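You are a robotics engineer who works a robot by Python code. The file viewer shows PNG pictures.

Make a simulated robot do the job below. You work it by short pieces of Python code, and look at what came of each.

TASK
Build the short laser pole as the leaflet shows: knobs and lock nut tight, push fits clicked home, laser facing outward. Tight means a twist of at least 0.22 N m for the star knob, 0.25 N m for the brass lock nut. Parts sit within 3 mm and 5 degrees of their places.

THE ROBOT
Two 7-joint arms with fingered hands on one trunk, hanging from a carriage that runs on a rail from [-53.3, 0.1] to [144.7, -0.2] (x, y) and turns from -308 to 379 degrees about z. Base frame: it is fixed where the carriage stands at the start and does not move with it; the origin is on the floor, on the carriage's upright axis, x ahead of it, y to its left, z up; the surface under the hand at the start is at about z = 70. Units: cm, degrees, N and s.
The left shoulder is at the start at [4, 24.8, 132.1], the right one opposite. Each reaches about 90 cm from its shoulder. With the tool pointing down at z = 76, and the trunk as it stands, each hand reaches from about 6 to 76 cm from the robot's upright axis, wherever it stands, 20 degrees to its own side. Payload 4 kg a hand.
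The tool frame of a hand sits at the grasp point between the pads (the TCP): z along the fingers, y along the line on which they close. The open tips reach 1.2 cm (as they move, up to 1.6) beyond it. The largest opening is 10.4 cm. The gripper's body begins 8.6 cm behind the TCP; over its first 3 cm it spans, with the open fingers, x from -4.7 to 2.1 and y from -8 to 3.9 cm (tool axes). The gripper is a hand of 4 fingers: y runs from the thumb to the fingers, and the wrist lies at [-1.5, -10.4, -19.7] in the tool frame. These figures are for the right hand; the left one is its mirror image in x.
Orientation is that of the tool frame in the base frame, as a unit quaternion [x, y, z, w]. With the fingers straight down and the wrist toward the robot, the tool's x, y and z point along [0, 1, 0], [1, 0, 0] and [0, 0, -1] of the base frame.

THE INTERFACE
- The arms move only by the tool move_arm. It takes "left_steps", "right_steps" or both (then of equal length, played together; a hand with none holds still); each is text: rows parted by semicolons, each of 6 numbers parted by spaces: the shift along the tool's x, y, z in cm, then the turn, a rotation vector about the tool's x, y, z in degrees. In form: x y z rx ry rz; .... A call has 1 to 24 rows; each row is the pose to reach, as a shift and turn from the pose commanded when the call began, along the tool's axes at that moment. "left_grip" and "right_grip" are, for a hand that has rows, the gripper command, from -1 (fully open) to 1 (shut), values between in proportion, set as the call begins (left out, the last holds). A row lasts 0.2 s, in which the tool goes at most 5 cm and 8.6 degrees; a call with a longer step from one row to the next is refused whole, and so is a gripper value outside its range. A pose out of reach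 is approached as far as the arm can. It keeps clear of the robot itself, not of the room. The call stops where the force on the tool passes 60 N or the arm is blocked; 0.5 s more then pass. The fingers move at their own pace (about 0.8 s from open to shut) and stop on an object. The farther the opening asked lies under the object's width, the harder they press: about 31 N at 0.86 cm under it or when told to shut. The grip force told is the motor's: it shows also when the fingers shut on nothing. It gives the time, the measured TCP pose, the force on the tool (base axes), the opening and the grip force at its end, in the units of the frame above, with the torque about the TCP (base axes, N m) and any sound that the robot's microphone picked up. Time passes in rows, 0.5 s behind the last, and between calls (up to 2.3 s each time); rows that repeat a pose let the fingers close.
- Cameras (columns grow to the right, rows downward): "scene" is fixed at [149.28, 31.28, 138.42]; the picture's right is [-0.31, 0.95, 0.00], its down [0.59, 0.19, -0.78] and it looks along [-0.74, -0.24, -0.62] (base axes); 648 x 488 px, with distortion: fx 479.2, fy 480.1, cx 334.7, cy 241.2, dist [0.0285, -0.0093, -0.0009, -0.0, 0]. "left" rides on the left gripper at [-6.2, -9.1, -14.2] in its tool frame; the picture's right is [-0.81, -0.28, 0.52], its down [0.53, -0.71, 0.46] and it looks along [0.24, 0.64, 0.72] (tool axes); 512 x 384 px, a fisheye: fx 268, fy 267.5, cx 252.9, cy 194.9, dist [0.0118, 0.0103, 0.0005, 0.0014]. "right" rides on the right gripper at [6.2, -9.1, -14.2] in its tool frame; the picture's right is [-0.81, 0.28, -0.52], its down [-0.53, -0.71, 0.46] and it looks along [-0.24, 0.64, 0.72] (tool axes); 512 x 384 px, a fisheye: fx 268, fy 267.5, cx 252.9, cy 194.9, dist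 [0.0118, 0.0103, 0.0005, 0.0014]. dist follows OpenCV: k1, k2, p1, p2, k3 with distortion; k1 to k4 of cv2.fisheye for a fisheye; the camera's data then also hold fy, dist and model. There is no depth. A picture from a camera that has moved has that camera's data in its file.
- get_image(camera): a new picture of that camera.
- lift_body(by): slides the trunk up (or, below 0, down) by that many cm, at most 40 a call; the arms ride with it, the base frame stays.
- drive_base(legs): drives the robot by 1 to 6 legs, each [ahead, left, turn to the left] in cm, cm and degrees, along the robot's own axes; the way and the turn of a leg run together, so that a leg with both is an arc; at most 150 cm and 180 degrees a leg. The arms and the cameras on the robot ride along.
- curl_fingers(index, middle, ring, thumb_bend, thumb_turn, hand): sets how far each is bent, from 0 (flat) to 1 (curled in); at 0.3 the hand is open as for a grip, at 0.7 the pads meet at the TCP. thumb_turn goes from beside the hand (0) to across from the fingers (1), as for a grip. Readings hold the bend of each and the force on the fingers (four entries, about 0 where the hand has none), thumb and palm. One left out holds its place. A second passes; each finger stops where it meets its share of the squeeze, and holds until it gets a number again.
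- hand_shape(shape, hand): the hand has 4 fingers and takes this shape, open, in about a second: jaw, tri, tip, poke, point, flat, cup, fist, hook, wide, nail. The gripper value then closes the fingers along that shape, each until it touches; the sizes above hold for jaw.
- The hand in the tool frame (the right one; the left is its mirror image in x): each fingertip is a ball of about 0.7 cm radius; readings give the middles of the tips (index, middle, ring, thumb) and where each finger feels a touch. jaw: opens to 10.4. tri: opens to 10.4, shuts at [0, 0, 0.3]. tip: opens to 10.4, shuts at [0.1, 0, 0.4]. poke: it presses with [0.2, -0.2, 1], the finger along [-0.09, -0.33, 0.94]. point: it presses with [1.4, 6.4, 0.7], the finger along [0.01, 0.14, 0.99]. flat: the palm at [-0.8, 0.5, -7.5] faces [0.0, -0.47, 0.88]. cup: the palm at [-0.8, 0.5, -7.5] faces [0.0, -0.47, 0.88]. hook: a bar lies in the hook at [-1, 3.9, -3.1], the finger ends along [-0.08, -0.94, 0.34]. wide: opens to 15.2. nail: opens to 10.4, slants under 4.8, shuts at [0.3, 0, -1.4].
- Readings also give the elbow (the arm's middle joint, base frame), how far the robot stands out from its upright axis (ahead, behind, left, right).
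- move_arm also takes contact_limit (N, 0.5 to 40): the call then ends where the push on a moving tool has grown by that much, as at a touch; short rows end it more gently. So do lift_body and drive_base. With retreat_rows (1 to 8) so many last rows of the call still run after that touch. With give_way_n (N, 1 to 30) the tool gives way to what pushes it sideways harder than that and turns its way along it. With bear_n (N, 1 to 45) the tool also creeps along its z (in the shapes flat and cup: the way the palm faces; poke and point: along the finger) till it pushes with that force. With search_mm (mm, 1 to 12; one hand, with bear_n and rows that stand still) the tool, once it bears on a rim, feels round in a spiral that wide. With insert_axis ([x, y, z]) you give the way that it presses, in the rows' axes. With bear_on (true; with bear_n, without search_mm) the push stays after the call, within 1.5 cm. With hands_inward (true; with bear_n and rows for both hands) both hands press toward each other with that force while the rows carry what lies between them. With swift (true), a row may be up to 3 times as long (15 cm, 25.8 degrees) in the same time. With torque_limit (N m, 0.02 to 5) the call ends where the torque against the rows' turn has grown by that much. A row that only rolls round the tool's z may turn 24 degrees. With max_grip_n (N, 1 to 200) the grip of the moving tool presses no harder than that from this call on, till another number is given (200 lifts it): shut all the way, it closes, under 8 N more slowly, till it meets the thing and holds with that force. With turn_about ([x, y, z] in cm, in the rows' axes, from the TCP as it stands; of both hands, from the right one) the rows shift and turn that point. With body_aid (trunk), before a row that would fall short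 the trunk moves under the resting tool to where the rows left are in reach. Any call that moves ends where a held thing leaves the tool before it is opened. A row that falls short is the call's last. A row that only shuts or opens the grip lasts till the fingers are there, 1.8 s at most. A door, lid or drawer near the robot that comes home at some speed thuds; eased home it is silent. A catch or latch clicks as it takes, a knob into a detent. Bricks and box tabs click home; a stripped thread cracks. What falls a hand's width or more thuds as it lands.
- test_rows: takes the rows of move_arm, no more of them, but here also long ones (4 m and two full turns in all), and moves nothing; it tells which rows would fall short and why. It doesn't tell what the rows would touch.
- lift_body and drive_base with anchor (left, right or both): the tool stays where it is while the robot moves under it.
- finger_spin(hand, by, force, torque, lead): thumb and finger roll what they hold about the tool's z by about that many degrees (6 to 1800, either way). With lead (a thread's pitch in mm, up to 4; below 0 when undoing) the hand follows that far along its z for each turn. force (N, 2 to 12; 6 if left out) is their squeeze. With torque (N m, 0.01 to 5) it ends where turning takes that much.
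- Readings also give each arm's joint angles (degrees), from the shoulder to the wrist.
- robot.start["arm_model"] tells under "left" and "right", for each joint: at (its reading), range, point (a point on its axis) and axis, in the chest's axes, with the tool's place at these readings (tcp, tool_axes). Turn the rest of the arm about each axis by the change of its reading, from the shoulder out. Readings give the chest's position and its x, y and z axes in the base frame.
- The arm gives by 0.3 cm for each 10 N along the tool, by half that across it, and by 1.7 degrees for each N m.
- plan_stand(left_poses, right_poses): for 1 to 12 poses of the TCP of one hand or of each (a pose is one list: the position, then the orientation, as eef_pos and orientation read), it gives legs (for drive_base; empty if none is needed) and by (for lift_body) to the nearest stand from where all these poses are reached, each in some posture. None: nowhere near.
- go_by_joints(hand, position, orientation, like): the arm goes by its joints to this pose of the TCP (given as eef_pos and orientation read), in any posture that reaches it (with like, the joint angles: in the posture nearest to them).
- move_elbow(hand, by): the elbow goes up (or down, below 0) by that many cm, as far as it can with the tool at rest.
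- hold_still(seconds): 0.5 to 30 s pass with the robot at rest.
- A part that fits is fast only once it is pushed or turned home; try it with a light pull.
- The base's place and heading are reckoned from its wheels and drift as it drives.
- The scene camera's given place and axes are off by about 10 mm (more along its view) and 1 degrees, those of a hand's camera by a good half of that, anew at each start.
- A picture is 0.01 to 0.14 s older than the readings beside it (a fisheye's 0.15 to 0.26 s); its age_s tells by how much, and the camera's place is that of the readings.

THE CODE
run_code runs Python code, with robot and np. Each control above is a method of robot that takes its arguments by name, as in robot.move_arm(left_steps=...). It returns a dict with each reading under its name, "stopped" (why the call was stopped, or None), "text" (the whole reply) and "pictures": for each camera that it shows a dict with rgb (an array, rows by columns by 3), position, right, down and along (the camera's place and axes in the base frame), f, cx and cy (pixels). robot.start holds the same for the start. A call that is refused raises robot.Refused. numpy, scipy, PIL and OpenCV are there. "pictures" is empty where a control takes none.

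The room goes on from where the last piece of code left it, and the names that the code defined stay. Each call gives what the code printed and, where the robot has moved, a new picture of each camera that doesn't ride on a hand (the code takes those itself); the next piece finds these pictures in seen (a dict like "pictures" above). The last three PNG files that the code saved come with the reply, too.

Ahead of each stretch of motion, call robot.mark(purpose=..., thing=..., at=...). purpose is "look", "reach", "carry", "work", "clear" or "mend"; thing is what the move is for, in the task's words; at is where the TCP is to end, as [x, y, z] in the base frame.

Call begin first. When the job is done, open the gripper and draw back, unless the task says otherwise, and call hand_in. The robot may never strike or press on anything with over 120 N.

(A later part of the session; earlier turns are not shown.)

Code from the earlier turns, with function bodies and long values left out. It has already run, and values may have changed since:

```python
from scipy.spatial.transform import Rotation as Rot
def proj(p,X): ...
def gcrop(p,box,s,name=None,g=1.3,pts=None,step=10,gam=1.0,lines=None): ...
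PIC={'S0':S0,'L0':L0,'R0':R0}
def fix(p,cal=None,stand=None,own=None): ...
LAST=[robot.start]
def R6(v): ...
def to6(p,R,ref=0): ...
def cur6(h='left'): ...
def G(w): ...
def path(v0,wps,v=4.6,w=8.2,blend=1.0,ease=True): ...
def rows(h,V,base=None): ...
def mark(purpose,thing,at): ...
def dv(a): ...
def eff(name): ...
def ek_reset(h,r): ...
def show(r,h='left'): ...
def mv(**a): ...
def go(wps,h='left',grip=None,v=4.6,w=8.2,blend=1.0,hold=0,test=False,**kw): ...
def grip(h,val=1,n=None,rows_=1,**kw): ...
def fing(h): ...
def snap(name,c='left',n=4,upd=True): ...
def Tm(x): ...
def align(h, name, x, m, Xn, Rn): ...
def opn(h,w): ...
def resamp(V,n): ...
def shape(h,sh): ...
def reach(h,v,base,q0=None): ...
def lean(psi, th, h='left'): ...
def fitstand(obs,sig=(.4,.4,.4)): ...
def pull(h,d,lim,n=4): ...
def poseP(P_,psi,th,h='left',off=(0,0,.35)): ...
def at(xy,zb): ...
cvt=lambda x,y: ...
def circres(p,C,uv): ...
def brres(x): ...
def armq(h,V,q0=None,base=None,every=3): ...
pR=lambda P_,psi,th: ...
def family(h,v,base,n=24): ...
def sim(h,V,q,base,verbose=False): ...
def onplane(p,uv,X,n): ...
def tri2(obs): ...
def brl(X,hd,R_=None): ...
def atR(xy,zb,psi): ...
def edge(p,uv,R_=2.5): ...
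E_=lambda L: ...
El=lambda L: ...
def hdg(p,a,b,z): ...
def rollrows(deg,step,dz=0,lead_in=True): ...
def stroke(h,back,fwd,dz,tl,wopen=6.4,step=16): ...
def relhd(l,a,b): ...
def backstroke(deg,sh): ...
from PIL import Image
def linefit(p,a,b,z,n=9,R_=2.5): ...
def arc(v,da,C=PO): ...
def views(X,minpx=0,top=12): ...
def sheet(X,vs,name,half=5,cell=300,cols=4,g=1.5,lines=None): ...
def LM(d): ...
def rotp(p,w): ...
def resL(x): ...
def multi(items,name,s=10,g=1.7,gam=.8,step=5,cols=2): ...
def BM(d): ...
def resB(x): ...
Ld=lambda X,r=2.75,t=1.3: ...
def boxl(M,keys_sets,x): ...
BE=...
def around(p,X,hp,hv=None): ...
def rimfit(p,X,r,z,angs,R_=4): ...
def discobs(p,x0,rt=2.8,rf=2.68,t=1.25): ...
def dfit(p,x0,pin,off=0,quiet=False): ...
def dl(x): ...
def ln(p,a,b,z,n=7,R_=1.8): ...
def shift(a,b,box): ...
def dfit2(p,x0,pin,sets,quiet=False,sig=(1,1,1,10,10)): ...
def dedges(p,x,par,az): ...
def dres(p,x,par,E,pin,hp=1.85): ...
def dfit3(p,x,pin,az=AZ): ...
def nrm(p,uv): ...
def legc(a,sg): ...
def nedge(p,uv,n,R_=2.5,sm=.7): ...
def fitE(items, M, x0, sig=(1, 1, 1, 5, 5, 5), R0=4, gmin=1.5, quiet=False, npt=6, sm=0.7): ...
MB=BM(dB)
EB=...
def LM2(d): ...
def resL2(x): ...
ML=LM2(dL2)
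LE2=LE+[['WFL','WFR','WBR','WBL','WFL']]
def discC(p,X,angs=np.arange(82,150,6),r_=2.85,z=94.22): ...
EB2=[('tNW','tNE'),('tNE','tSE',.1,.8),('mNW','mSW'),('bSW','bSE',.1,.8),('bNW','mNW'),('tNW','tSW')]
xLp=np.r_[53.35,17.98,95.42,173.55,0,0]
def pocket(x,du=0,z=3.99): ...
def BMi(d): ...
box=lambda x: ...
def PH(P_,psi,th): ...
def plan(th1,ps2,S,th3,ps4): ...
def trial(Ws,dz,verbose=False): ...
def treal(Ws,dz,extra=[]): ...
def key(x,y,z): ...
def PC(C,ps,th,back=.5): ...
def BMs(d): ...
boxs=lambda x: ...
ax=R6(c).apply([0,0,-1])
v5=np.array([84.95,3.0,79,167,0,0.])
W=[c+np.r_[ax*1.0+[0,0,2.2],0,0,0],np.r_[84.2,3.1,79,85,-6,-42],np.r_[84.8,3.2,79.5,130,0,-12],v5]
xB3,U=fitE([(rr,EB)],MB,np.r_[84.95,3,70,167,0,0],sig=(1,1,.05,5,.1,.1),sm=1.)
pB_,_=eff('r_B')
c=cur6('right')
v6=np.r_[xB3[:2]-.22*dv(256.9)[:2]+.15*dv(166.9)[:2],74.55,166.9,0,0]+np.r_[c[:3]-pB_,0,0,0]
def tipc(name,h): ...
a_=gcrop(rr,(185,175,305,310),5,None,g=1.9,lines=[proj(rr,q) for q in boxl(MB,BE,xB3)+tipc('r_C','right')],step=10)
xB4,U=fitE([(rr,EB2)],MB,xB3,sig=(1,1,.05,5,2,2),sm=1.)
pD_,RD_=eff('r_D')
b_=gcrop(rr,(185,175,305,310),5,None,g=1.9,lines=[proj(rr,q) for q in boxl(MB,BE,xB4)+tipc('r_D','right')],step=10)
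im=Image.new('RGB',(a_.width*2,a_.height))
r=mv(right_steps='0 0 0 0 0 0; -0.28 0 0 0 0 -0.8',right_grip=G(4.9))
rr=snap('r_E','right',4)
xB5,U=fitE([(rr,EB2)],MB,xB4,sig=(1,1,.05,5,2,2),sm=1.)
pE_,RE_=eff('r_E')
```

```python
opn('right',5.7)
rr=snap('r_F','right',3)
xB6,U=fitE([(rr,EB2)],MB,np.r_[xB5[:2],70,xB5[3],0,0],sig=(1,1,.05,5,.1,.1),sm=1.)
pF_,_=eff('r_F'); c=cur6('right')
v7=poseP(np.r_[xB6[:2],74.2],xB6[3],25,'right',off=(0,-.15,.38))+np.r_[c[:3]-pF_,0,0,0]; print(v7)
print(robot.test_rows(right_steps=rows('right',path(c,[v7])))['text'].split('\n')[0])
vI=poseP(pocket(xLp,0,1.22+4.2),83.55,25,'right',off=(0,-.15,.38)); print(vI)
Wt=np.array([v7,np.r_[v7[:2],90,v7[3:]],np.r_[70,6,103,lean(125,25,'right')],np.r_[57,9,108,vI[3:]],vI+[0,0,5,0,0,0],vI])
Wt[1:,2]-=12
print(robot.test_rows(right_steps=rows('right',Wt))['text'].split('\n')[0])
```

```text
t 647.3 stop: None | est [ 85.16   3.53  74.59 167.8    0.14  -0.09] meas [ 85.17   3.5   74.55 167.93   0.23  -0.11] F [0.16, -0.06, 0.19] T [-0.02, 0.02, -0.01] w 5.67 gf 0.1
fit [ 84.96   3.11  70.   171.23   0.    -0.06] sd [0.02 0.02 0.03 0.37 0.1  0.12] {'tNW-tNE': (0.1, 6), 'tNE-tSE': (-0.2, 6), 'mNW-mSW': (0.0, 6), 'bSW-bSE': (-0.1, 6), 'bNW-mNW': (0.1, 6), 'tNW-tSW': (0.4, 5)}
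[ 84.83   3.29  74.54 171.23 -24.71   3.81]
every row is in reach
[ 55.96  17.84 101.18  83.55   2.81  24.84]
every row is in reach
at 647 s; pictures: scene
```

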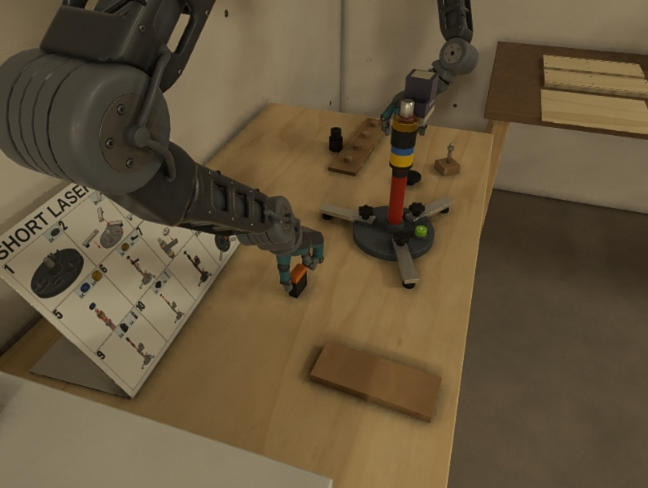

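```python
mark('mend','battery',v7)
r=go([v7],'right',hold=2); print(r['right_joint angles'])
rr=snap('r_G','right',4)
EB3=[('tNW','tNE'),('tNE','tSE',.1,.7),('mNW','mSW',.1,.7),('bNW','mNW'),('tNW','tSW',.1,.7),('tNW','mNW')]
xB7,U=fitE([(rr,EB3)],MB,xB6,sig=(1,1,.03,.5,.1,.1),sm=1.); pG_,RG_=eff('r_G'); cT=RG_.inv().apply(xB7[:3]+[0,0,4.2]-pG_); print('pinch point in tool',cT)
gcrop(rr,(185,175,305,310),6,'a.png',g=1.9,pts=U[0],lines=[proj(rr,q) for q in boxl(MB,BE,xB7)+tipc('r_G','right')],step=10)
```

```text
t 648.9 stop: None | est [ 84.85   3.29  74.53 171.23 -24.72   3.83] meas [ 84.92   3.28  74.47 171.21 -24.85   3.95] F [0.18, -0.19, 0.07] T [0.01, -0.02, 0.0] w 5.7 gf 0.0
[45.7, 46.9, -137.6, 100.6, 22.0, 4.2, 26.3]
fit [ 84.91   3.03  70.03 174.17   0.    -0.04] sd [0.04 0.02 0.04 0.56 0.1  0.1 ] {'tNW-tNE': (-0.0, 5), 'tNE-tSE': (-0.8, 5), 'tNW-tSW': (0.2, 6), 'tNW-mNW': (0.5, 6)}
pinch point in tool [ 0.11 -0.1   0.37]
at 649 s; pictures: scene, a.png
```

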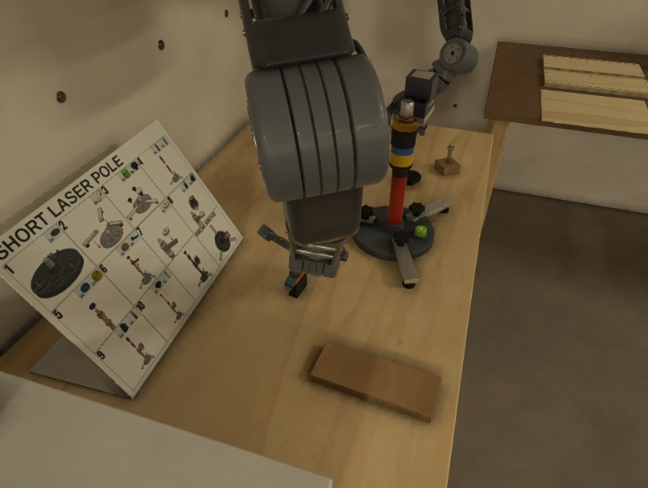

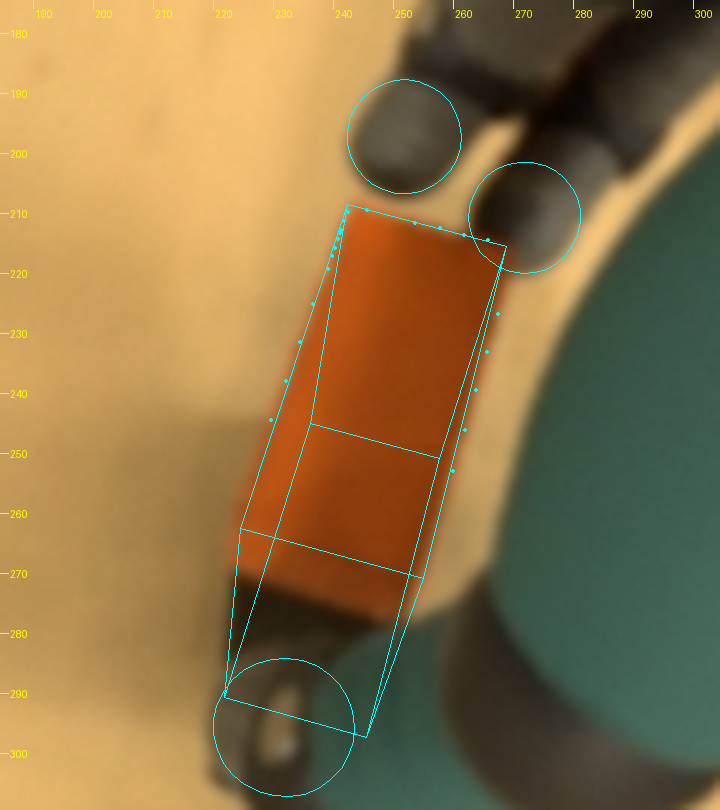

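```python
EB4=[('tNW','tNE',.05,.6),('tNE','tSE',.2,.95),('tNW','tSW',.1,.9),('mSW','mSE',.1,.7),('tSW','mSW'),('tSW','tSE')]
xB7,U=fitE([(rr,EB4)],MB,xB6,sig=(1,1,.03,3,.1,.1),sm=1.); cT=RG_.inv().apply(xB7[:3]+[0,0,4.2]-pG_); print('pinch point in tool',cT,to6(pG_,RG_,171))
c=cur6('right'); v8=poseP(np.r_[xB7[:2],74.2],xB7[3],25,'right',off=(0,-.15,.38))+np.r_[c[:3]-pG_,0,0,0]; print(v8-c)
gcrop(rr,(185,175,305,310),6,'a.png',g=1.9,pts=U[0],lines=[proj(rr,q) for q in boxl(MB,BE,xB7)[:1]],step=10); print(LAST[0]['right_elbow'])
```

```text
fit [ 84.9    3.04  70.02 172.47   0.03  -0.05] sd [0.02 0.02 0.03 0.44 0.1  0.1 ] {'tNW-tNE': (0.2, 4), 'tNE-tSE': (-0.6, 6), 'tNW-tSW': (0.4, 6), 'mSW-mSE': (0.0, 6), 'tSW-mSW': (0.1, 6), 'tSW-tSE': (-0.7, 2)}
pinch point in tool [ 0.1  -0.09  0.37] [ 84.85   3.3   74.51 171.23 -24.73   3.83]
[-0.08 -0.08  0.03  1.25 -0.05 -0.55]
[115.46, 18.35, 120.6]
at 649 s; pictures: a.png
```

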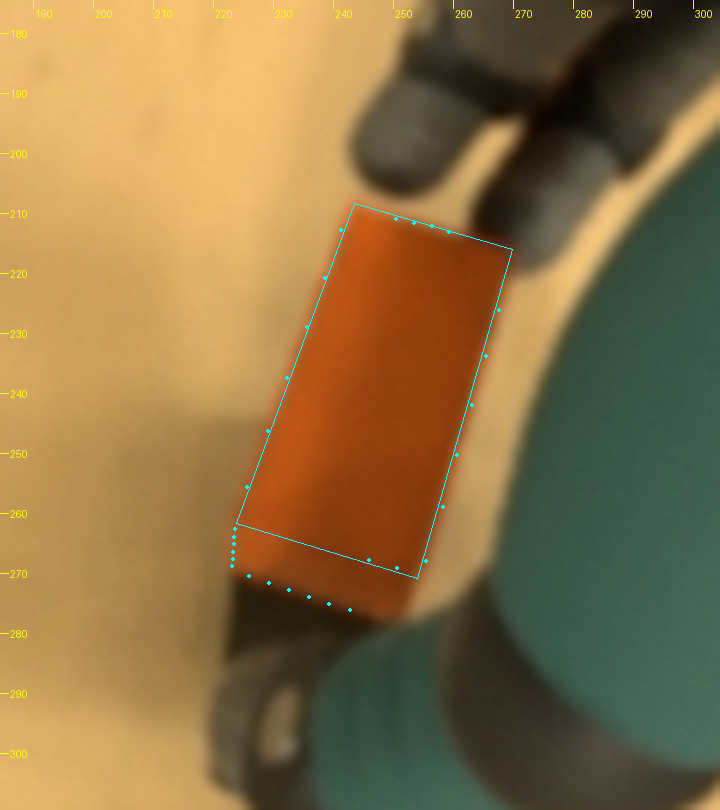

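```python
r=go([v8],'right'); grip('right',1,10,rows_=3)
rr=snap('r_H','right',4)
EB5=[('tNW','tNE',.05,.95),('tNE','tSE',.25,.85),('tNW','tSW',.1,.9),('tSW','mSW')]
xB8,U=fitE([(rr,EB5)],MB,xB7,sig=(1,1,.03,3,.5,.5),sm=1.); pH_,RH_=eff('r_H'); print('pinch point in tool',RH_.inv().apply(xB8[:3]+[0,0,4.2]-pH_))
Rb=RH_.inv()*Tm(xB8); cb=RH_.inv().apply(xB8[:3]-pH_)
for t_ in LAST[0]['right_touch']:
    if t_: print('touch on battery',Rb.inv().apply(np.array(t_)-cb))
gcrop(rr,(185,175,305,310),6,'a.png',g=1.9,pts=U[0],lines=[proj(rr,q) for q in boxl(MB,BE,xB8)[:1]],step=10)
```

```text
t 649.6 stop: None | est [ 84.8    3.22  74.53 172.45 -24.8    3.3 ] meas [ 84.96   3.2   74.45 172.29 -24.9    3.56] F [0.2, -0.2, 0.0] T [-0.01, 0.02, 0.03] w 5.7 gf 0.1
t 651.4 stop: None | est [ 84.83   3.21  74.52 172.44 -24.81   3.33] meas [ 84.96   3.2   74.45 172.29 -24.9    3.56] F [-0.01, -0.09, -0.02] T [0.0, 0.05, 0.03] w 3.69 gf 9.6
   tips [[0.88, 2.39, 0.37], [-0.89, 2.5, 0.39], [-2.57, -0.69, -6.36], [0.05, -2.79, 0.32]] ff [4.7, 4.5, 0.1, 0.1, 9.2, 0.1] touch [[0.91, 1.89, 0.4], [-0.85, 1.99, 0.39], None, [-0.08, -2.29, 0.3]]
fit [ 84.95   3.1   70.06 173.29   0.01   0.02] sd [0.06 0.04 0.06 0.5  0.5  0.48] {'tNW-tNE': (-0.0, 6), 'tNE-tSE': (-0.6, 6), 'tNW-tSW': (0.5, 6), 'tSW-mSW': (0.0, 6)}
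pinch point in tool [ 0.03 -0.14  0.3 ]
touch on battery [2.04 0.81 4.48]
touch on battery [ 2.12 -0.79  3.75]
touch on battery [-2.15 -0.06  4.15]
at 651 s; pictures: scene, a.png
```

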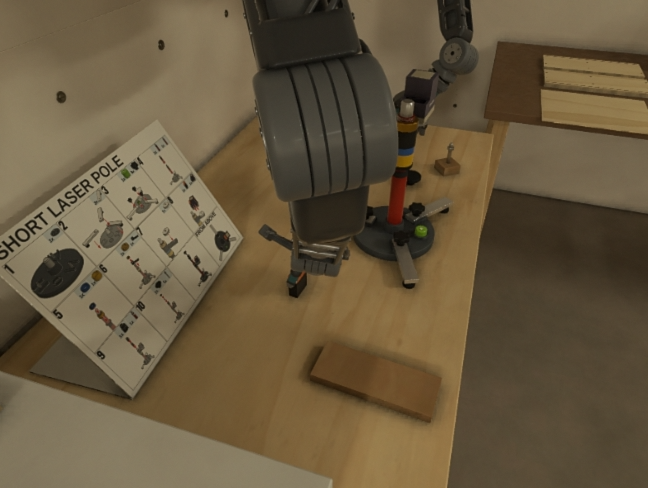

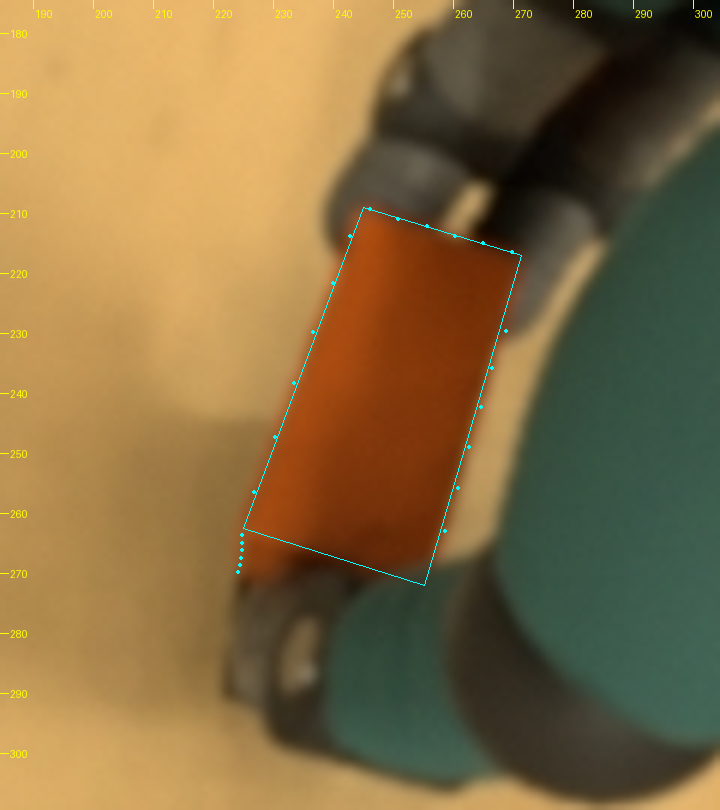

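```python
c=cur6('right')
def Bpose(name,x,X,yaw,tilt=0): 
    return align('right',name,x,[0,0,0],X,Rot.from_euler('ZYX',[yaw,0,tilt],degrees=True))
xB8c=xB8.copy(); xB8c[4:]=0
W1=[c+[0,0,.8,0,0,0],c+[0,0,1.8,0,0,0],Bpose('r_H',xB8c,[81,3,72],140),Bpose('r_H',xB8c,[76,3,72.5],105)]
go(W1,'right',test=True); q=armq('right',path(c,W1),every=2)
W2=[Bpose('r_H',xB8c,[66,5,98],95),Bpose('r_H',xB8c,[56.8,9.5,103],84),Bpose('r_H',xB8c,pocket(xLp,-.6,7),83.55),Bpose('r_H',xB8c,pocket(xLp,-.6,5.2),83.55),Bpose('r_H',xB8c,pocket(xLp,0,1.2),83.55)]
print(np.array(W2)); Wt=np.array(W1+[w-[0,0,12,0,0,0] for w in W2]); print(robot.test_rows(right_steps=rows('right',Wt))['text'].split('\n')[0])
r=LAST[0]; armq('right',path(W1[-1]+[0,0,12,0,0,0],W2),q0=q,base=[r['chest position'][0],89,r['chest position'][2]+12],every=2)
```

```text
11 rows: every row is in reach
[ 84.   3.  76. 169. -24.   5.] q [  43.   51. -134.  105.   21.    1.   26.] err 0.0 el [117.  17. 121.]
[ 83.   3.  76. 155. -22.  10.] q [  17.   60. -105.  107.   19.   -3.   23.] err 0.0 el [119.   8. 120.]
[ 81.   3.  76. 141. -19.  15.] q [-13.  58. -73. 107.  13.  -4.  25.] err 0.0 el [119.  -1. 120.]
[ 79.   3.  77. 128. -15.  19.] q [-38.  49. -47. 108.   3.  -6.  29.] err 0.0 el [116.  -9. 119.]
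[ 77.   3.  77. 114. -10.  22.] q [-52.  35. -33. 107.  -5.  -5.  31.] err 0.0 el [110. -17. 120.]
[ 76.   3.  77. 104.  -6.  24.] q [-59.  24. -26. 106.  -9.  -2.  31.] err 0.0 el [104. -21. 121.]
[[ 66.14   5.15 102.46  94.12  -1.76  24.97]
 [ 56.97   9.62 107.46  83.12   3.04  24.85]
 [ 56.54  17.76 106.88  82.67   3.23  24.82]
 [ 56.54  17.76 105.08  82.67   3.23  24.82]
 [ 55.95  17.83 101.08  82.67   3.23  24.82]]
every row is in reach
[ 75.   3.  91. 103.  -5.  24.] q [-61.  22. -25. 110. -11.  -5.  31.] err 0.0 el [103. -22. 134.]
[ 72.   4.  94. 100.  -4.  25.] q [-65.  17. -26. 116. -18.  -8.  33.] err 1.5 el [100. -24. 135.]
[70.  4. 98. 97. -3. 25.] q [-65.  14. -29. 121. -33. -13.  44.] err 5.7 el [ 99. -24. 135.]
[ 67.   5. 101.  95.  -2.  25.] q [-65.  18. -39. 125. -54. -23.  68.] err 1.2 el [101. -24. 135.]
[ 63.   6. 104.  91.  -0.  25.] q [-55.  22. -53. 126. -61. -40.  80.] err 0.0 el [102. -21. 132.]
[ 57.  11. 107.  84.   3.  25.] q [-37.  14. -69. 122. -59. -62.  85.] err 0.0 el [ 98. -15. 124.]
[ 56.  18. 103.  83.   3.  25.] q [-24.  12. -66. 115. -49. -62.  86.] err 0.0 el [ 97.  -9. 121.]
[ 56.  18. 101.  83.   3.  25.] q [-22.  12. -67. 111. -49. -61.  90.] err 0.0 el [ 97.  -8. 120.]
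at 651 s; pictures: scene
```

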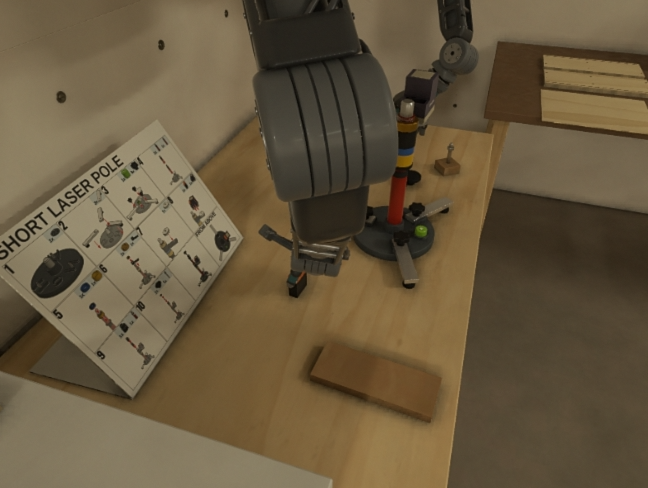

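```python
r=LAST[0]; b12=[r['chest position'][0],89,r['chest position'][2]+12]
W1=[c+[0,0,.8,0,0,0],c+[0,0,2,0,0,0]]
for via in([([76,4,97],155),([66,6,101],120)],[([78,4,99],165),([68,6,102],130)]):
    W2=[Bpose('r_H',xB8c,X,ps) for X,ps in via]+[Bpose('r_H',xB8c,[57.5,9.5,103],88),Bpose('r_H',xB8c,pocket(xLp,-.6,7),83.55),Bpose('r_H',xB8c,pocket(xLp,-.6,5.2),83.55)]
    V=path(W1[-1]+[0,0,12,0,0,0],W2); armq('right',V,base=b12,every=2)
    print(robot.test_rows(right_steps=rows('right',np.r_[[W1[-1]],V-[0,0,12,0,0,0]]))['text'].split('\n')[0])
```

```text
[ 83.   3.  91. 170. -24.   5.] q [  48.   52. -136.  110.   23.   -2.   25.] err 0.0 el [117.  18. 135.]
[ 78.   4.  98. 159. -23.   9.] q [  26.   64. -109.  126.   24.  -18.   20.] err 0.0 el [121.  10. 135.]
[ 73.   5. 102. 145. -20.  14.] q [  0.  62. -85. 135.   3. -30.  40.] err 0.0 el [120.   3. 133.]
[ 69.   6. 104. 130. -15.  18.] q [-14.  54. -76. 137. -17. -40.  56.] err 0.0 el [117.  -1. 130.]
[ 65.   7. 106. 115. -11.  22.] q [-22.  43. -75. 135. -32. -50.  69.] err 0.0 el [113.  -6. 127.]
[ 61.   8. 107. 101.  -4.  24.] q [-25.  31. -76. 131. -45. -61.  79.] err 0.0 el [107.  -9. 124.]
[ 58.  12. 107.  86.   2.  25.] q [-25.  19. -76. 124. -52. -69.  87.] err 0.0 el [100.  -9. 122.]
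[ 57.  18. 105.  83.   3.  25.] q [-20.  14. -71. 118. -47. -68.  87.] err 0.0 el [ 98.  -7. 120.]
every row is in reach
[ 84.   3.  91. 171. -25.   4.] q [  50.   51. -139.  110.   22.   -1.   26.] err 0.0 el [117.  19. 135.]
[ 80.   4.  98. 167. -24.   6.] q [  46.   61. -128.  127.   33.  -15.   13.] err 0.0 el [120.  15. 137.]
[ 76.   5. 104. 157. -22.  10.] q [  20.   66. -100.  138.   21.  -28.   25.] err 0.0 el [121.   8. 136.]
[ 72.   5. 105. 142. -19.  15.] q [  0.  61. -85. 140.  -1. -36.  44.] err 0.0 el [120.   4. 132.]
[ 68.   6. 106. 128. -15.  19.] q [-12.  52. -78. 139. -17. -45.  58.] err 0.0 el [116.  -1. 129.]
[ 64.   7. 107. 114. -10.  21.] q [-19.  41. -77. 136. -32. -55.  69.] err 0.0 el [112.  -5. 126.]
[ 61.   9. 107. 100.  -4.  23.] q [-24.  30. -78. 131. -45. -63.  79.] err 0.0 el [106.  -8. 123.]
[ 57.  12. 107.  86.   2.  25.] q [-24.  19. -76. 124. -52. -69.  87.] err 0.0 el [100.  -9. 122.]
[ 57.  18. 105.  83.   3.  25.] q [-20.  14. -71. 118. -47. -68.  88.] err 0.0 el [ 98.  -6. 120.]
every row is in reach
at 651 s; pictures: scene
```

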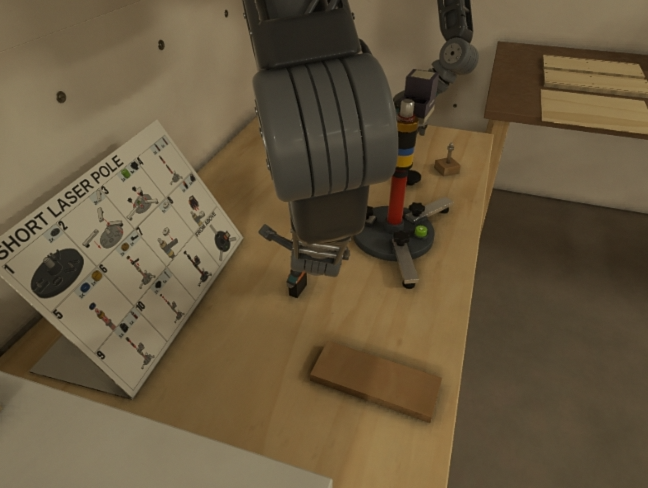

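```python
W2=[Bpose('r_H',xB8c,X,ps) for X,ps in([76,4,97],155),([66,6,101],120)] if False else [Bpose('r_H',xB8c,X,ps) for X,ps in (([76,4,97],155),([66,6,101],120))]
```

```text
Traceback (most recent call last):
  File "code268", line 1
    W2=[Bpose('r_H',xB8c,X,ps) for X,ps in([76,4,97],155),([66,6,101],120)] if False else [Bpose('r_H',xB8c,X,ps) for X,ps in (([76,4,97],155),([66,6,101],120))]
                                                         ^
SyntaxError: invalid syntax
at 651 s; pictures: none, as the robot has not moved
```

```python
W2=[Bpose('r_H',xB8c,[76,4,97],155),Bpose('r_H',xB8c,[66,6,101],120),Bpose('r_H',xB8c,[57.5,9.5,103],88),Bpose('r_H',xB8c,pocket(xLp,-.7,6.6),83.55),Bpose('r_H',xB8c,pocket(xLp,-.6,5.2),83.55)]
mark('carry','battery',W2[-1]-[0,0,4,0,0,0])
r=go(W1,'right',v=1,hold=1); fing('right')
rr=snap('r_I','right',3,upd=False); dsh=shift(PIC['r_H'],PIC['r_I'],(232,215,268,262)); print('shift in hand px',dsh)
ff=r['right_finger forces']
if not r['stopped'] and min(ff[0],ff[1])>3 and np.abs(dsh).max()<2.5:
    r=robot.lift_body(by=12); ek_reset('left',r); ek_reset('right',r); show(r,'right'); fing('right')
    if not r['stopped']:
        r=go(W2,'right',v=3.6,w=6.5,hold=3); fing('right')
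rr=snap('r_J','right',5); s=snap('s_J','scene',3)
xBu0=np.r_[pocket(xLp,-.6,5.2),83.55,0,0]
a_=gcrop(rr,(140,180,300,350),4,None,g=2.3,gam=.8,lines=[proj(rr,q) for q in boxl(MB,BE,xBu0)[:2]+boxl(ML,LE2,xLp)],step=10)
b_=gcrop(rr,(140,180,300,350),4,None,g=2.3,gam=.8,step=10)
im=Image.new('RGB',(a_.width*2,a_.height)); im.paste(a_,(0,0)); im.paste(b_,(a_.width,0)); im.save('a.png')
```

```text
t 652.6 stop: None | est [ 84.83   3.26  76.51 172.4  -24.82   3.37] meas [ 84.84   3.24  76.51 172.29 -24.9    3.56] F [0.9, 0.2, 0.0] T [0.01, 0.0, -0.04] w 3.55 gf 9.8
   tips [[0.89, 2.22, 0.42], [-0.89, 2.5, 0.39], [-2.57, -0.49, -6.63], [-0.05, -2.72, 0.27]] ff [3.5, 4.5, 0.1, 0.0, 8.1, 0.1] touch [[0.73, 1.85, 0.64], [-0.89, 2.03, 0.35], None, [0.06, -2.29, 0.34]]
shift in hand px [-2.2   6.95]
at 653 s; pictures: scene, a.png
```

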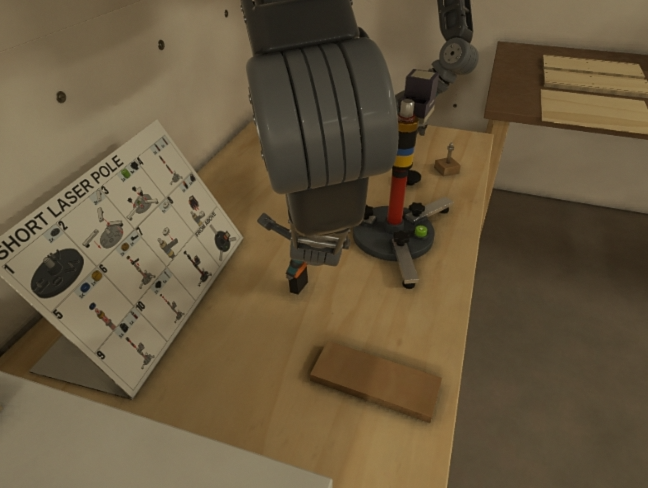

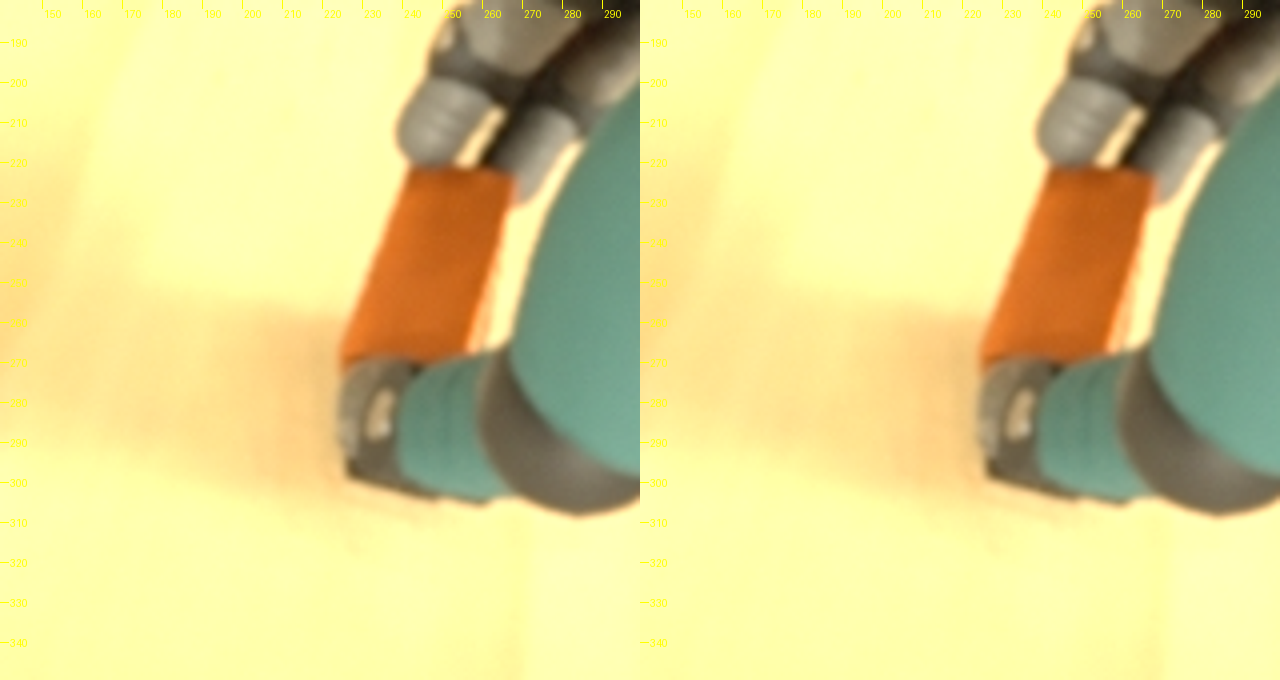

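```python
multi([('r_H',(205,185,295,300)),('r_J',(205,185,295,300))],'a.png',s=7,g=1.5,gam=1,step=10)
multi([('s_B',(275,250,325,305)),('s_J',(275,250,325,305),[proj(s,q) for q in boxl(MB,BE,xB8c+[0,0,2,0,0,0])]),('s_J',(275,250,325,305))],'b.png',s=9,g=1.6,gam=.9,cols=3)
print(LAST[0]['text'])
```

```text
t: 652.6
left_eef_pos: [30.67, 12.52, 80.74]
left_orientation: [0.994, 0.11, 0.002, 0.0]
left_ft_force: [-0.4, 0.7, -0.3]
left_torque: [0.0, -0.03, 0.03]
left_grip_width: 7.57
left_grasp_force: 0.0
left_shape: tri
left_bend: [0.41, 0.41, 0.95, 0.41, 0.99]
left_finger forces: [0.1, 0.1, 0.0, 0.0, 0.0, 0.1]
left_fingertips: [[-0.89, 4.5, 0.42], [0.95, 4.4, 0.45], [2.52, -0.69, -5.56], [-0.01, -4.54, 0.24]]
left_joint angles: [38.9, 74.6, -105.4, 108.1, 83.8, -58.3, -135.2]
left_elbow: [12.73, 11.94, 129.26]
right_eef_pos: [84.7, 3.04, 76.51]
right_orientation: [-0.642, 0.735, -0.142, -0.165]
right_ft_force: [0.9, 0.2, 0.0]
right_torque: [0.01, 0.0, -0.04]
right_grip_width: 3.55
right_grasp_force: 9.8
right_shape: tri
right_bend: [0.58, 0.56, 1.0, 0.55, 1.0]
right_finger forces: [3.5, 4.5, 0.1, 0.0, 8.1, 0.1]
right_fingertips: [[0.89, 2.22, 0.42], [-0.89, 2.5, 0.39], [-2.57, -0.49, -6.63], [-0.05, -2.72, 0.27]]
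right_touch: [[0.73, 1.85, 0.64], [-0.89, 2.03, 0.35], -, [0.06, -2.29, 0.34]]
right_joint angles: [49.3, 48.2, -140.1, 105.4, 21.7, 2.1, 26.5]
right_elbow: [116.24, 18.85, 121.89]
right joints allow a turn about the tool's z of: [200.0, -240.0]
trunk travel left (down, up): [-51.0, 25.3]
robot x, y, heading: [68.2, -0.08, 89.0]
stands out: [28.6, 9.4, 62.4, 56.0]
chest position: [67.96, -0.02, 138.84]
chest axes: [[0.024, 0.9997, 0.0], [-0.9997, 0.024, 0.0001], [0.0001, 0.0, 1.0]]
stops so far: 2
at 653 s; pictures: a.png, b.png
```

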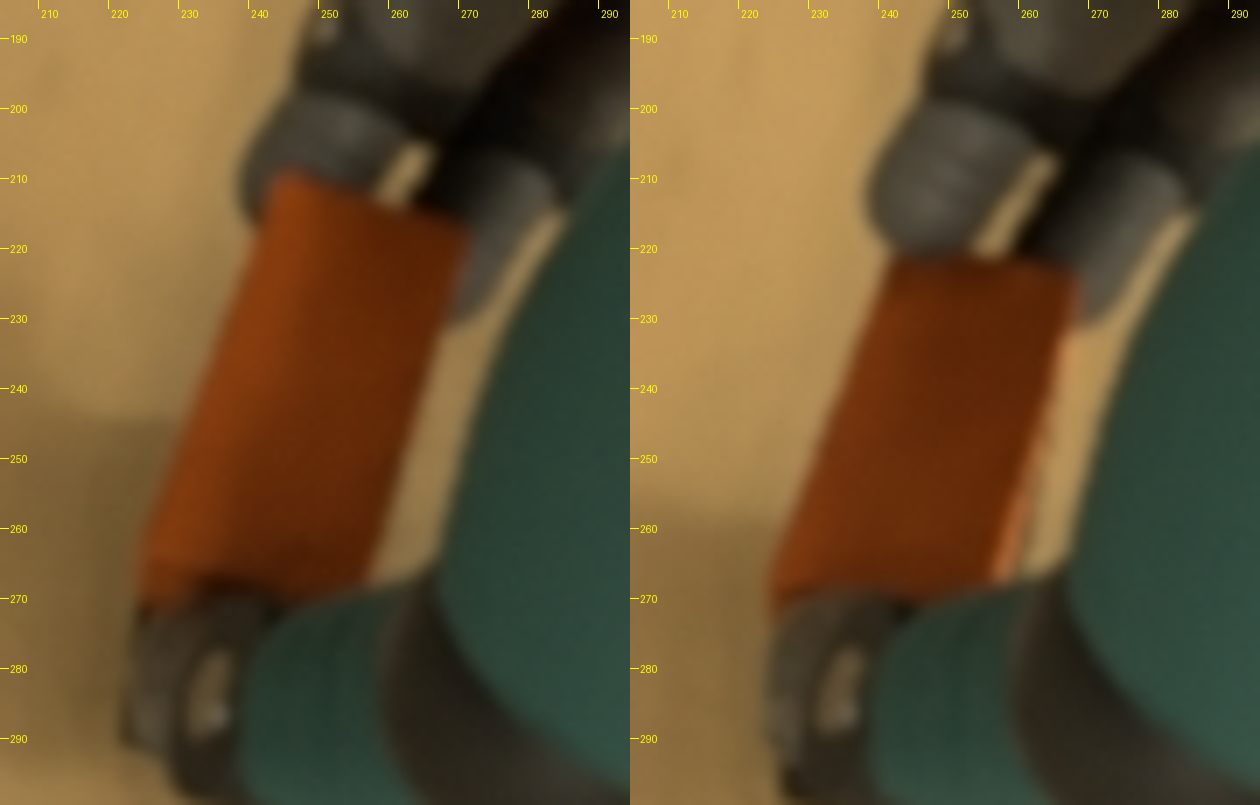

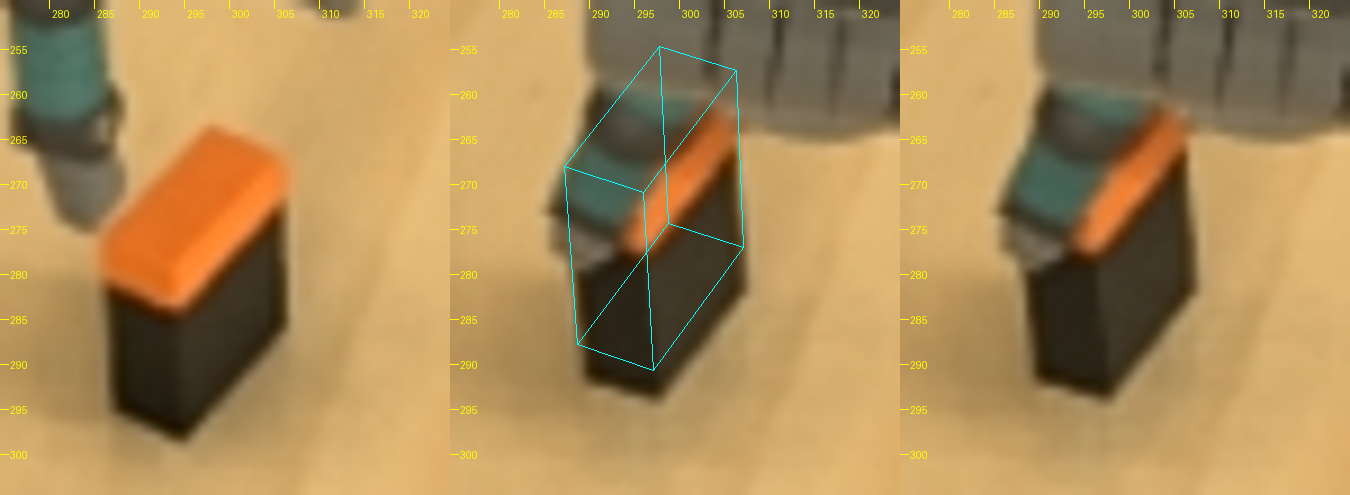

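```python
c=cur6('right'); mark('mend','battery',c-[0,0,3.1,0,0,0])
r=mv(right_steps=rows('right',[c-[0,0,z,0,0,0] for z in(.5,.95,1.2)]),contact_limit=3); show(r,'right'); fing('right')
rr=snap('r_K','right',3); s=snap('s_K','scene',3)
multi([('r_J',(205,185,295,300)),('r_K',(205,185,295,300))],'a.png',s=7,g=1.5,gam=1,step=10)
multi([('s_J',(275,250,325,305)),('s_K',(275,250,325,305),[proj(s,q) for q in boxl(MB,BE,xB8c)]),('s_K',(275,250,325,305))],'b.png',s=9,g=1.6,gam=.9,cols=3)
```

```text
t 654.2 stop: stopped in row 3 (right hand): the force on the tool changed by as much as was asked; the commanded pose now lies on the row's line, as far along as the tool got | est [ 84.94   3.31  75.46 172.29 -24.9    3.56] meas [ 84.94   3.31  75.46 172.29 -24.9    3.56] F [0.0, -0.6, 0.6] T [0.0, -0.02, 0.0] w 3.56 gf 9.9
    {'stopped in row 3 (right hand)': "the force on the tool changed by as much as was asked; the commanded pose now lies on the row's line, as far along as the tool got"}
   tips [[0.94, 2.33, 0.4], [-0.89, 2.5, 0.39], [-2.47, -0.47, -6.63], [-0.02, -2.75, 0.29]] ff [3.8, 5.3, 0.1, 0.0, 9.2, 0.0] touch [[0.63, 1.91, 0.71], [-0.82, 2.02, 0.38], None, [0.01, -2.19, 0.29]]
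at 654 s; pictures: scene, a.png, b.png
```

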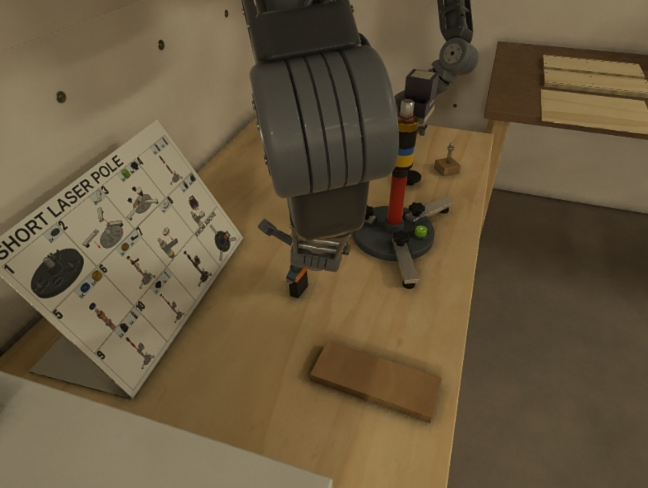

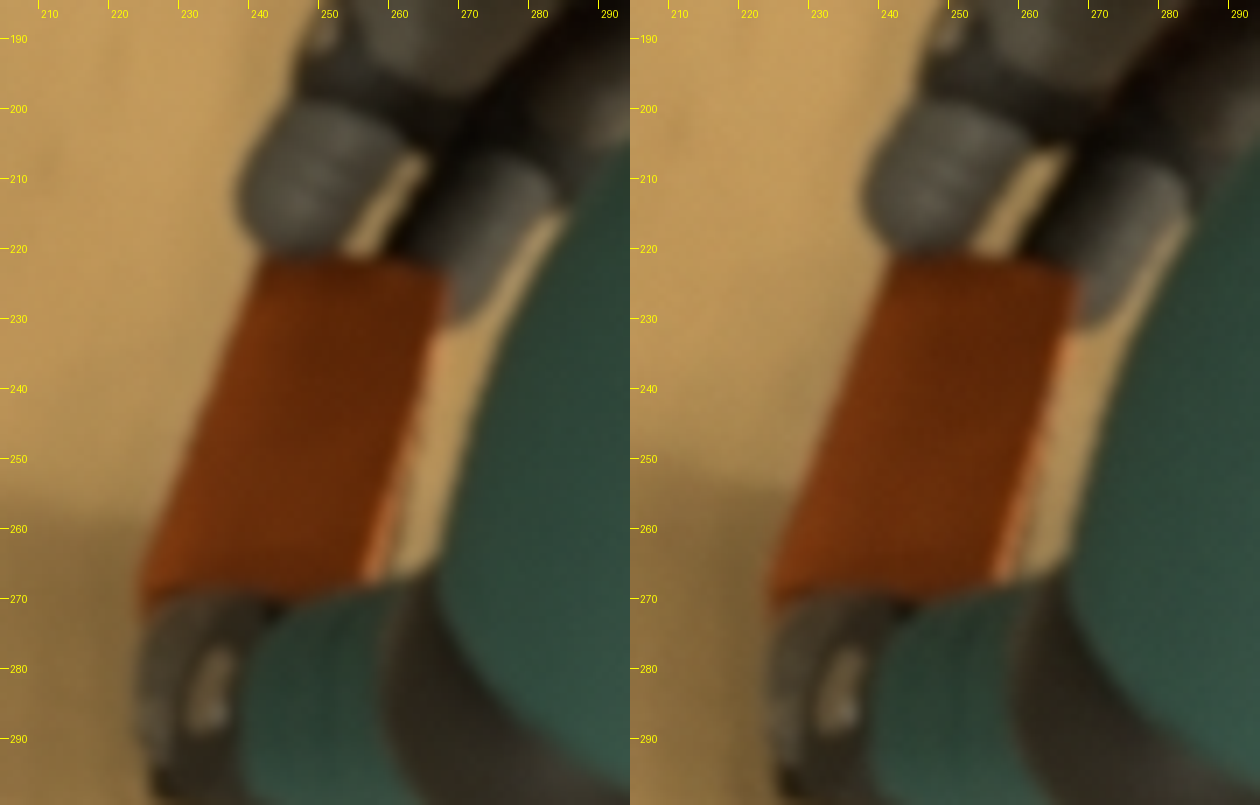

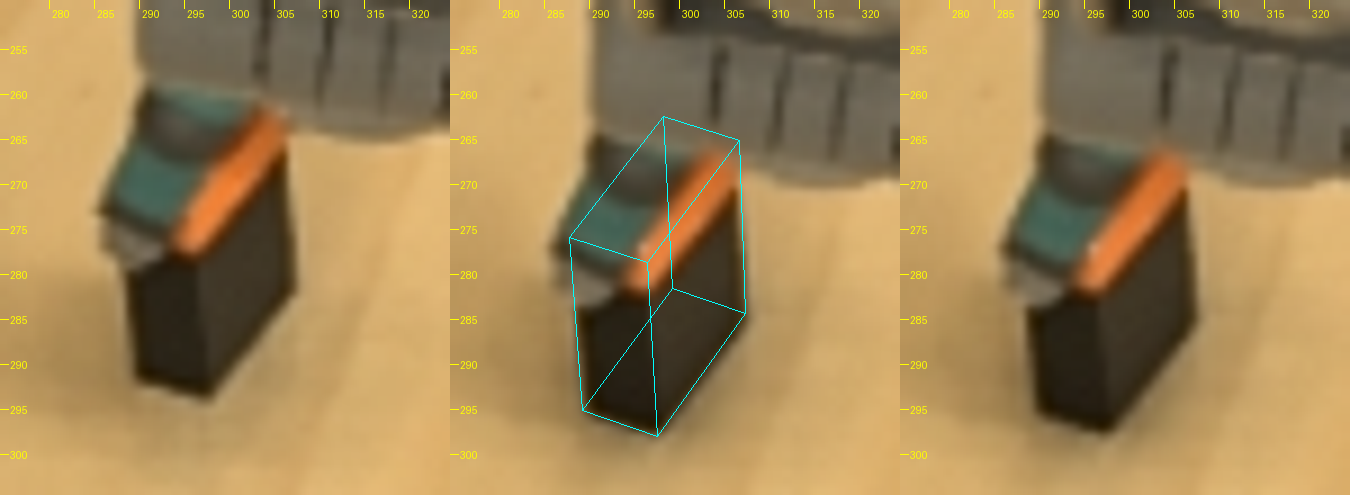

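```python
opn('right',5.7)
rr=snap('r_L','right',4)
EB6=[('tNW','tNE',.05,.95),('tNE','tSE',.2,.95),('tNW','tSW',.1,.9),('mSW','mSE',.1,.7),('tSW','mSW')]
xB9,U=fitE([(rr,EB6)],MB,xB8c*[1,1,0,1,1,1]+[.2,0,70,0,0,0],sig=(1,1,.03,5,.1,.1),sm=1.,R0=6)
gcrop(rr,(185,175,305,310),6,'a.png',g=1.9,pts=U[0],lines=[proj(rr,q) for q in boxl(MB,BE,xB9)],step=10)
```

```text
t 655.3 stop: None | est [ 84.95   3.36  75.42 172.26 -24.86   3.51] meas [ 84.94   3.31  75.44 172.29 -24.9    3.56] F [0.08, 0.06, 0.18] T [-0.01, 0.03, 0.0] w 5.63 gf 0.0
fit [ 85.21   3.44  69.98 168.81   0.02  -0.  ] sd [0.02 0.01 0.04 0.34 0.1  0.1 ] {'tNW-tNE': (0.3, 6), 'tNE-tSE': (-0.1, 6), 'tNW-tSW': (0.3, 6), 'mSW-mSE': (-0.4, 5), 'tSW-mSW': (-0.1, 6)}
at 655 s; pictures: scene, a.png
```

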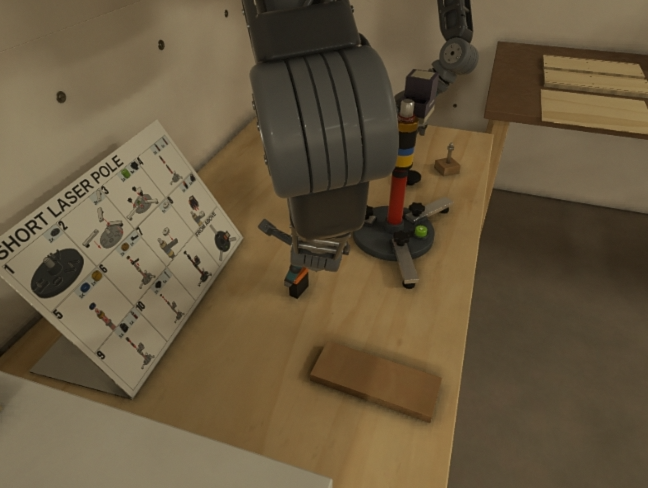

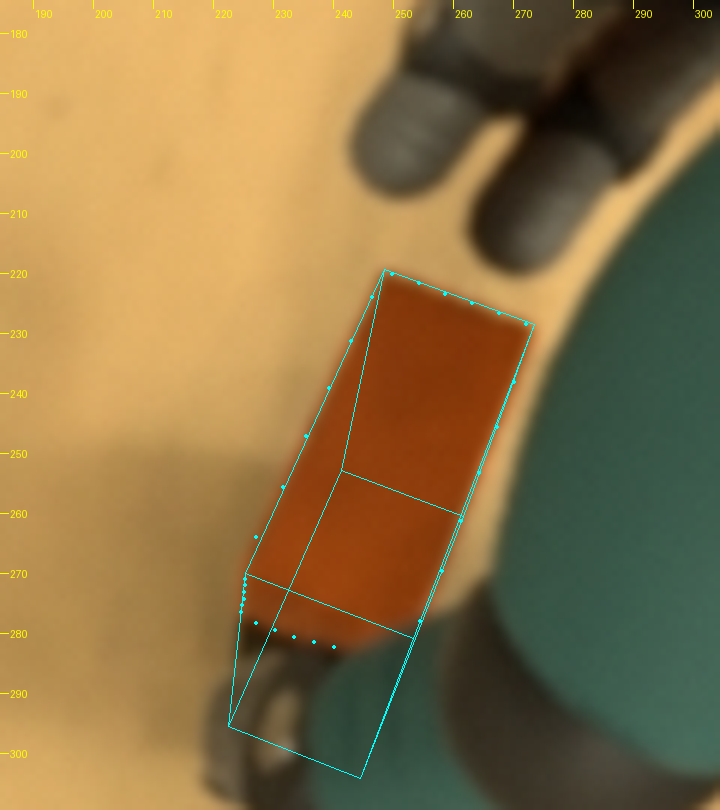

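```python
pL_,_=eff('r_L'); c=cur6('right')
v9=poseP(np.r_[xB9[:2],72.9],xB9[3],28,'right',off=(0,-.15,.38))+np.r_[c[:3]-pL_,0,0,0]; print(v9)
go([np.r_[v9[:2],74.8,v9[3:]],v9],'right',test=True)
r=go([np.r_[v9[:2],74.8,v9[3:]],v9],'right',v=1.5,hold=2); fing('right')
rr=snap('r_M','right',4)
EB7=[('tNW','tNE',.05,.95),('tNE','tSE',.2,.6),('tNW','tSW',.1,.9),('mSW','mSE',.05,.4),('tSW','mSW'),('tSW','tSE',.1,.5)]
xB10,U=fitE([(rr,EB7)],MB,xB9,sig=(1,1,.03,2,.1,.1),sm=1.); pM_,RM_=eff('r_M'); print('pinch point in tool',RM_.inv().apply(xB10[:3]+[0,0,2.9]-pM_),to6(pM_,RM_,169))
gcrop(rr,(185,165,305,310),6,'a.png',g=1.9,pts=U[0],lines=[proj(rr,q) for q in boxl(MB,BE,xB10)[:1]+tipc('r_M','right')],step=10)
```

```text
[ 85.1    3.64  73.24 168.81 -27.47   5.43]
1 rows: every row is in reach
t 656.2 stop: None | est [ 85.1    3.63  73.24 168.87 -27.39   5.46] meas [ 85.09   3.58  73.26 169.07 -27.09   5.55] F [-0.23, 0.15, -0.15] T [-0.04, 0.02, -0.04] w 5.63 gf 0.0
   tips [[0.9, 3.62, 0.42], [-0.94, 3.57, 0.35], [-2.49, -0.74, -5.54], [0.05, -3.67, 0.36]] ff [0.0, 0.0, 0.0, 0.0, 0.0, 0.0] touch None
fit [ 85.33   3.51  70.08 167.53  -0.01  -0.  ] sd [0.03 0.01 0.05 0.37 0.11 0.1 ] {'tNW-tNE': (-0.2, 6), 'tNE-tSE': (-0.3, 6), 'tNW-tSW': (0.7, 5), 'mSW-mSE': (-0.1, 6), 'tSW-mSW': (-0.1, 6), 'tSW-tSE': (0.6, 5)}
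pinch point in tool [-0.07 -0.26  0.29] [ 85.08   3.63  73.26 168.91 -27.34   5.44]
at 656 s; pictures: scene, a.png
```

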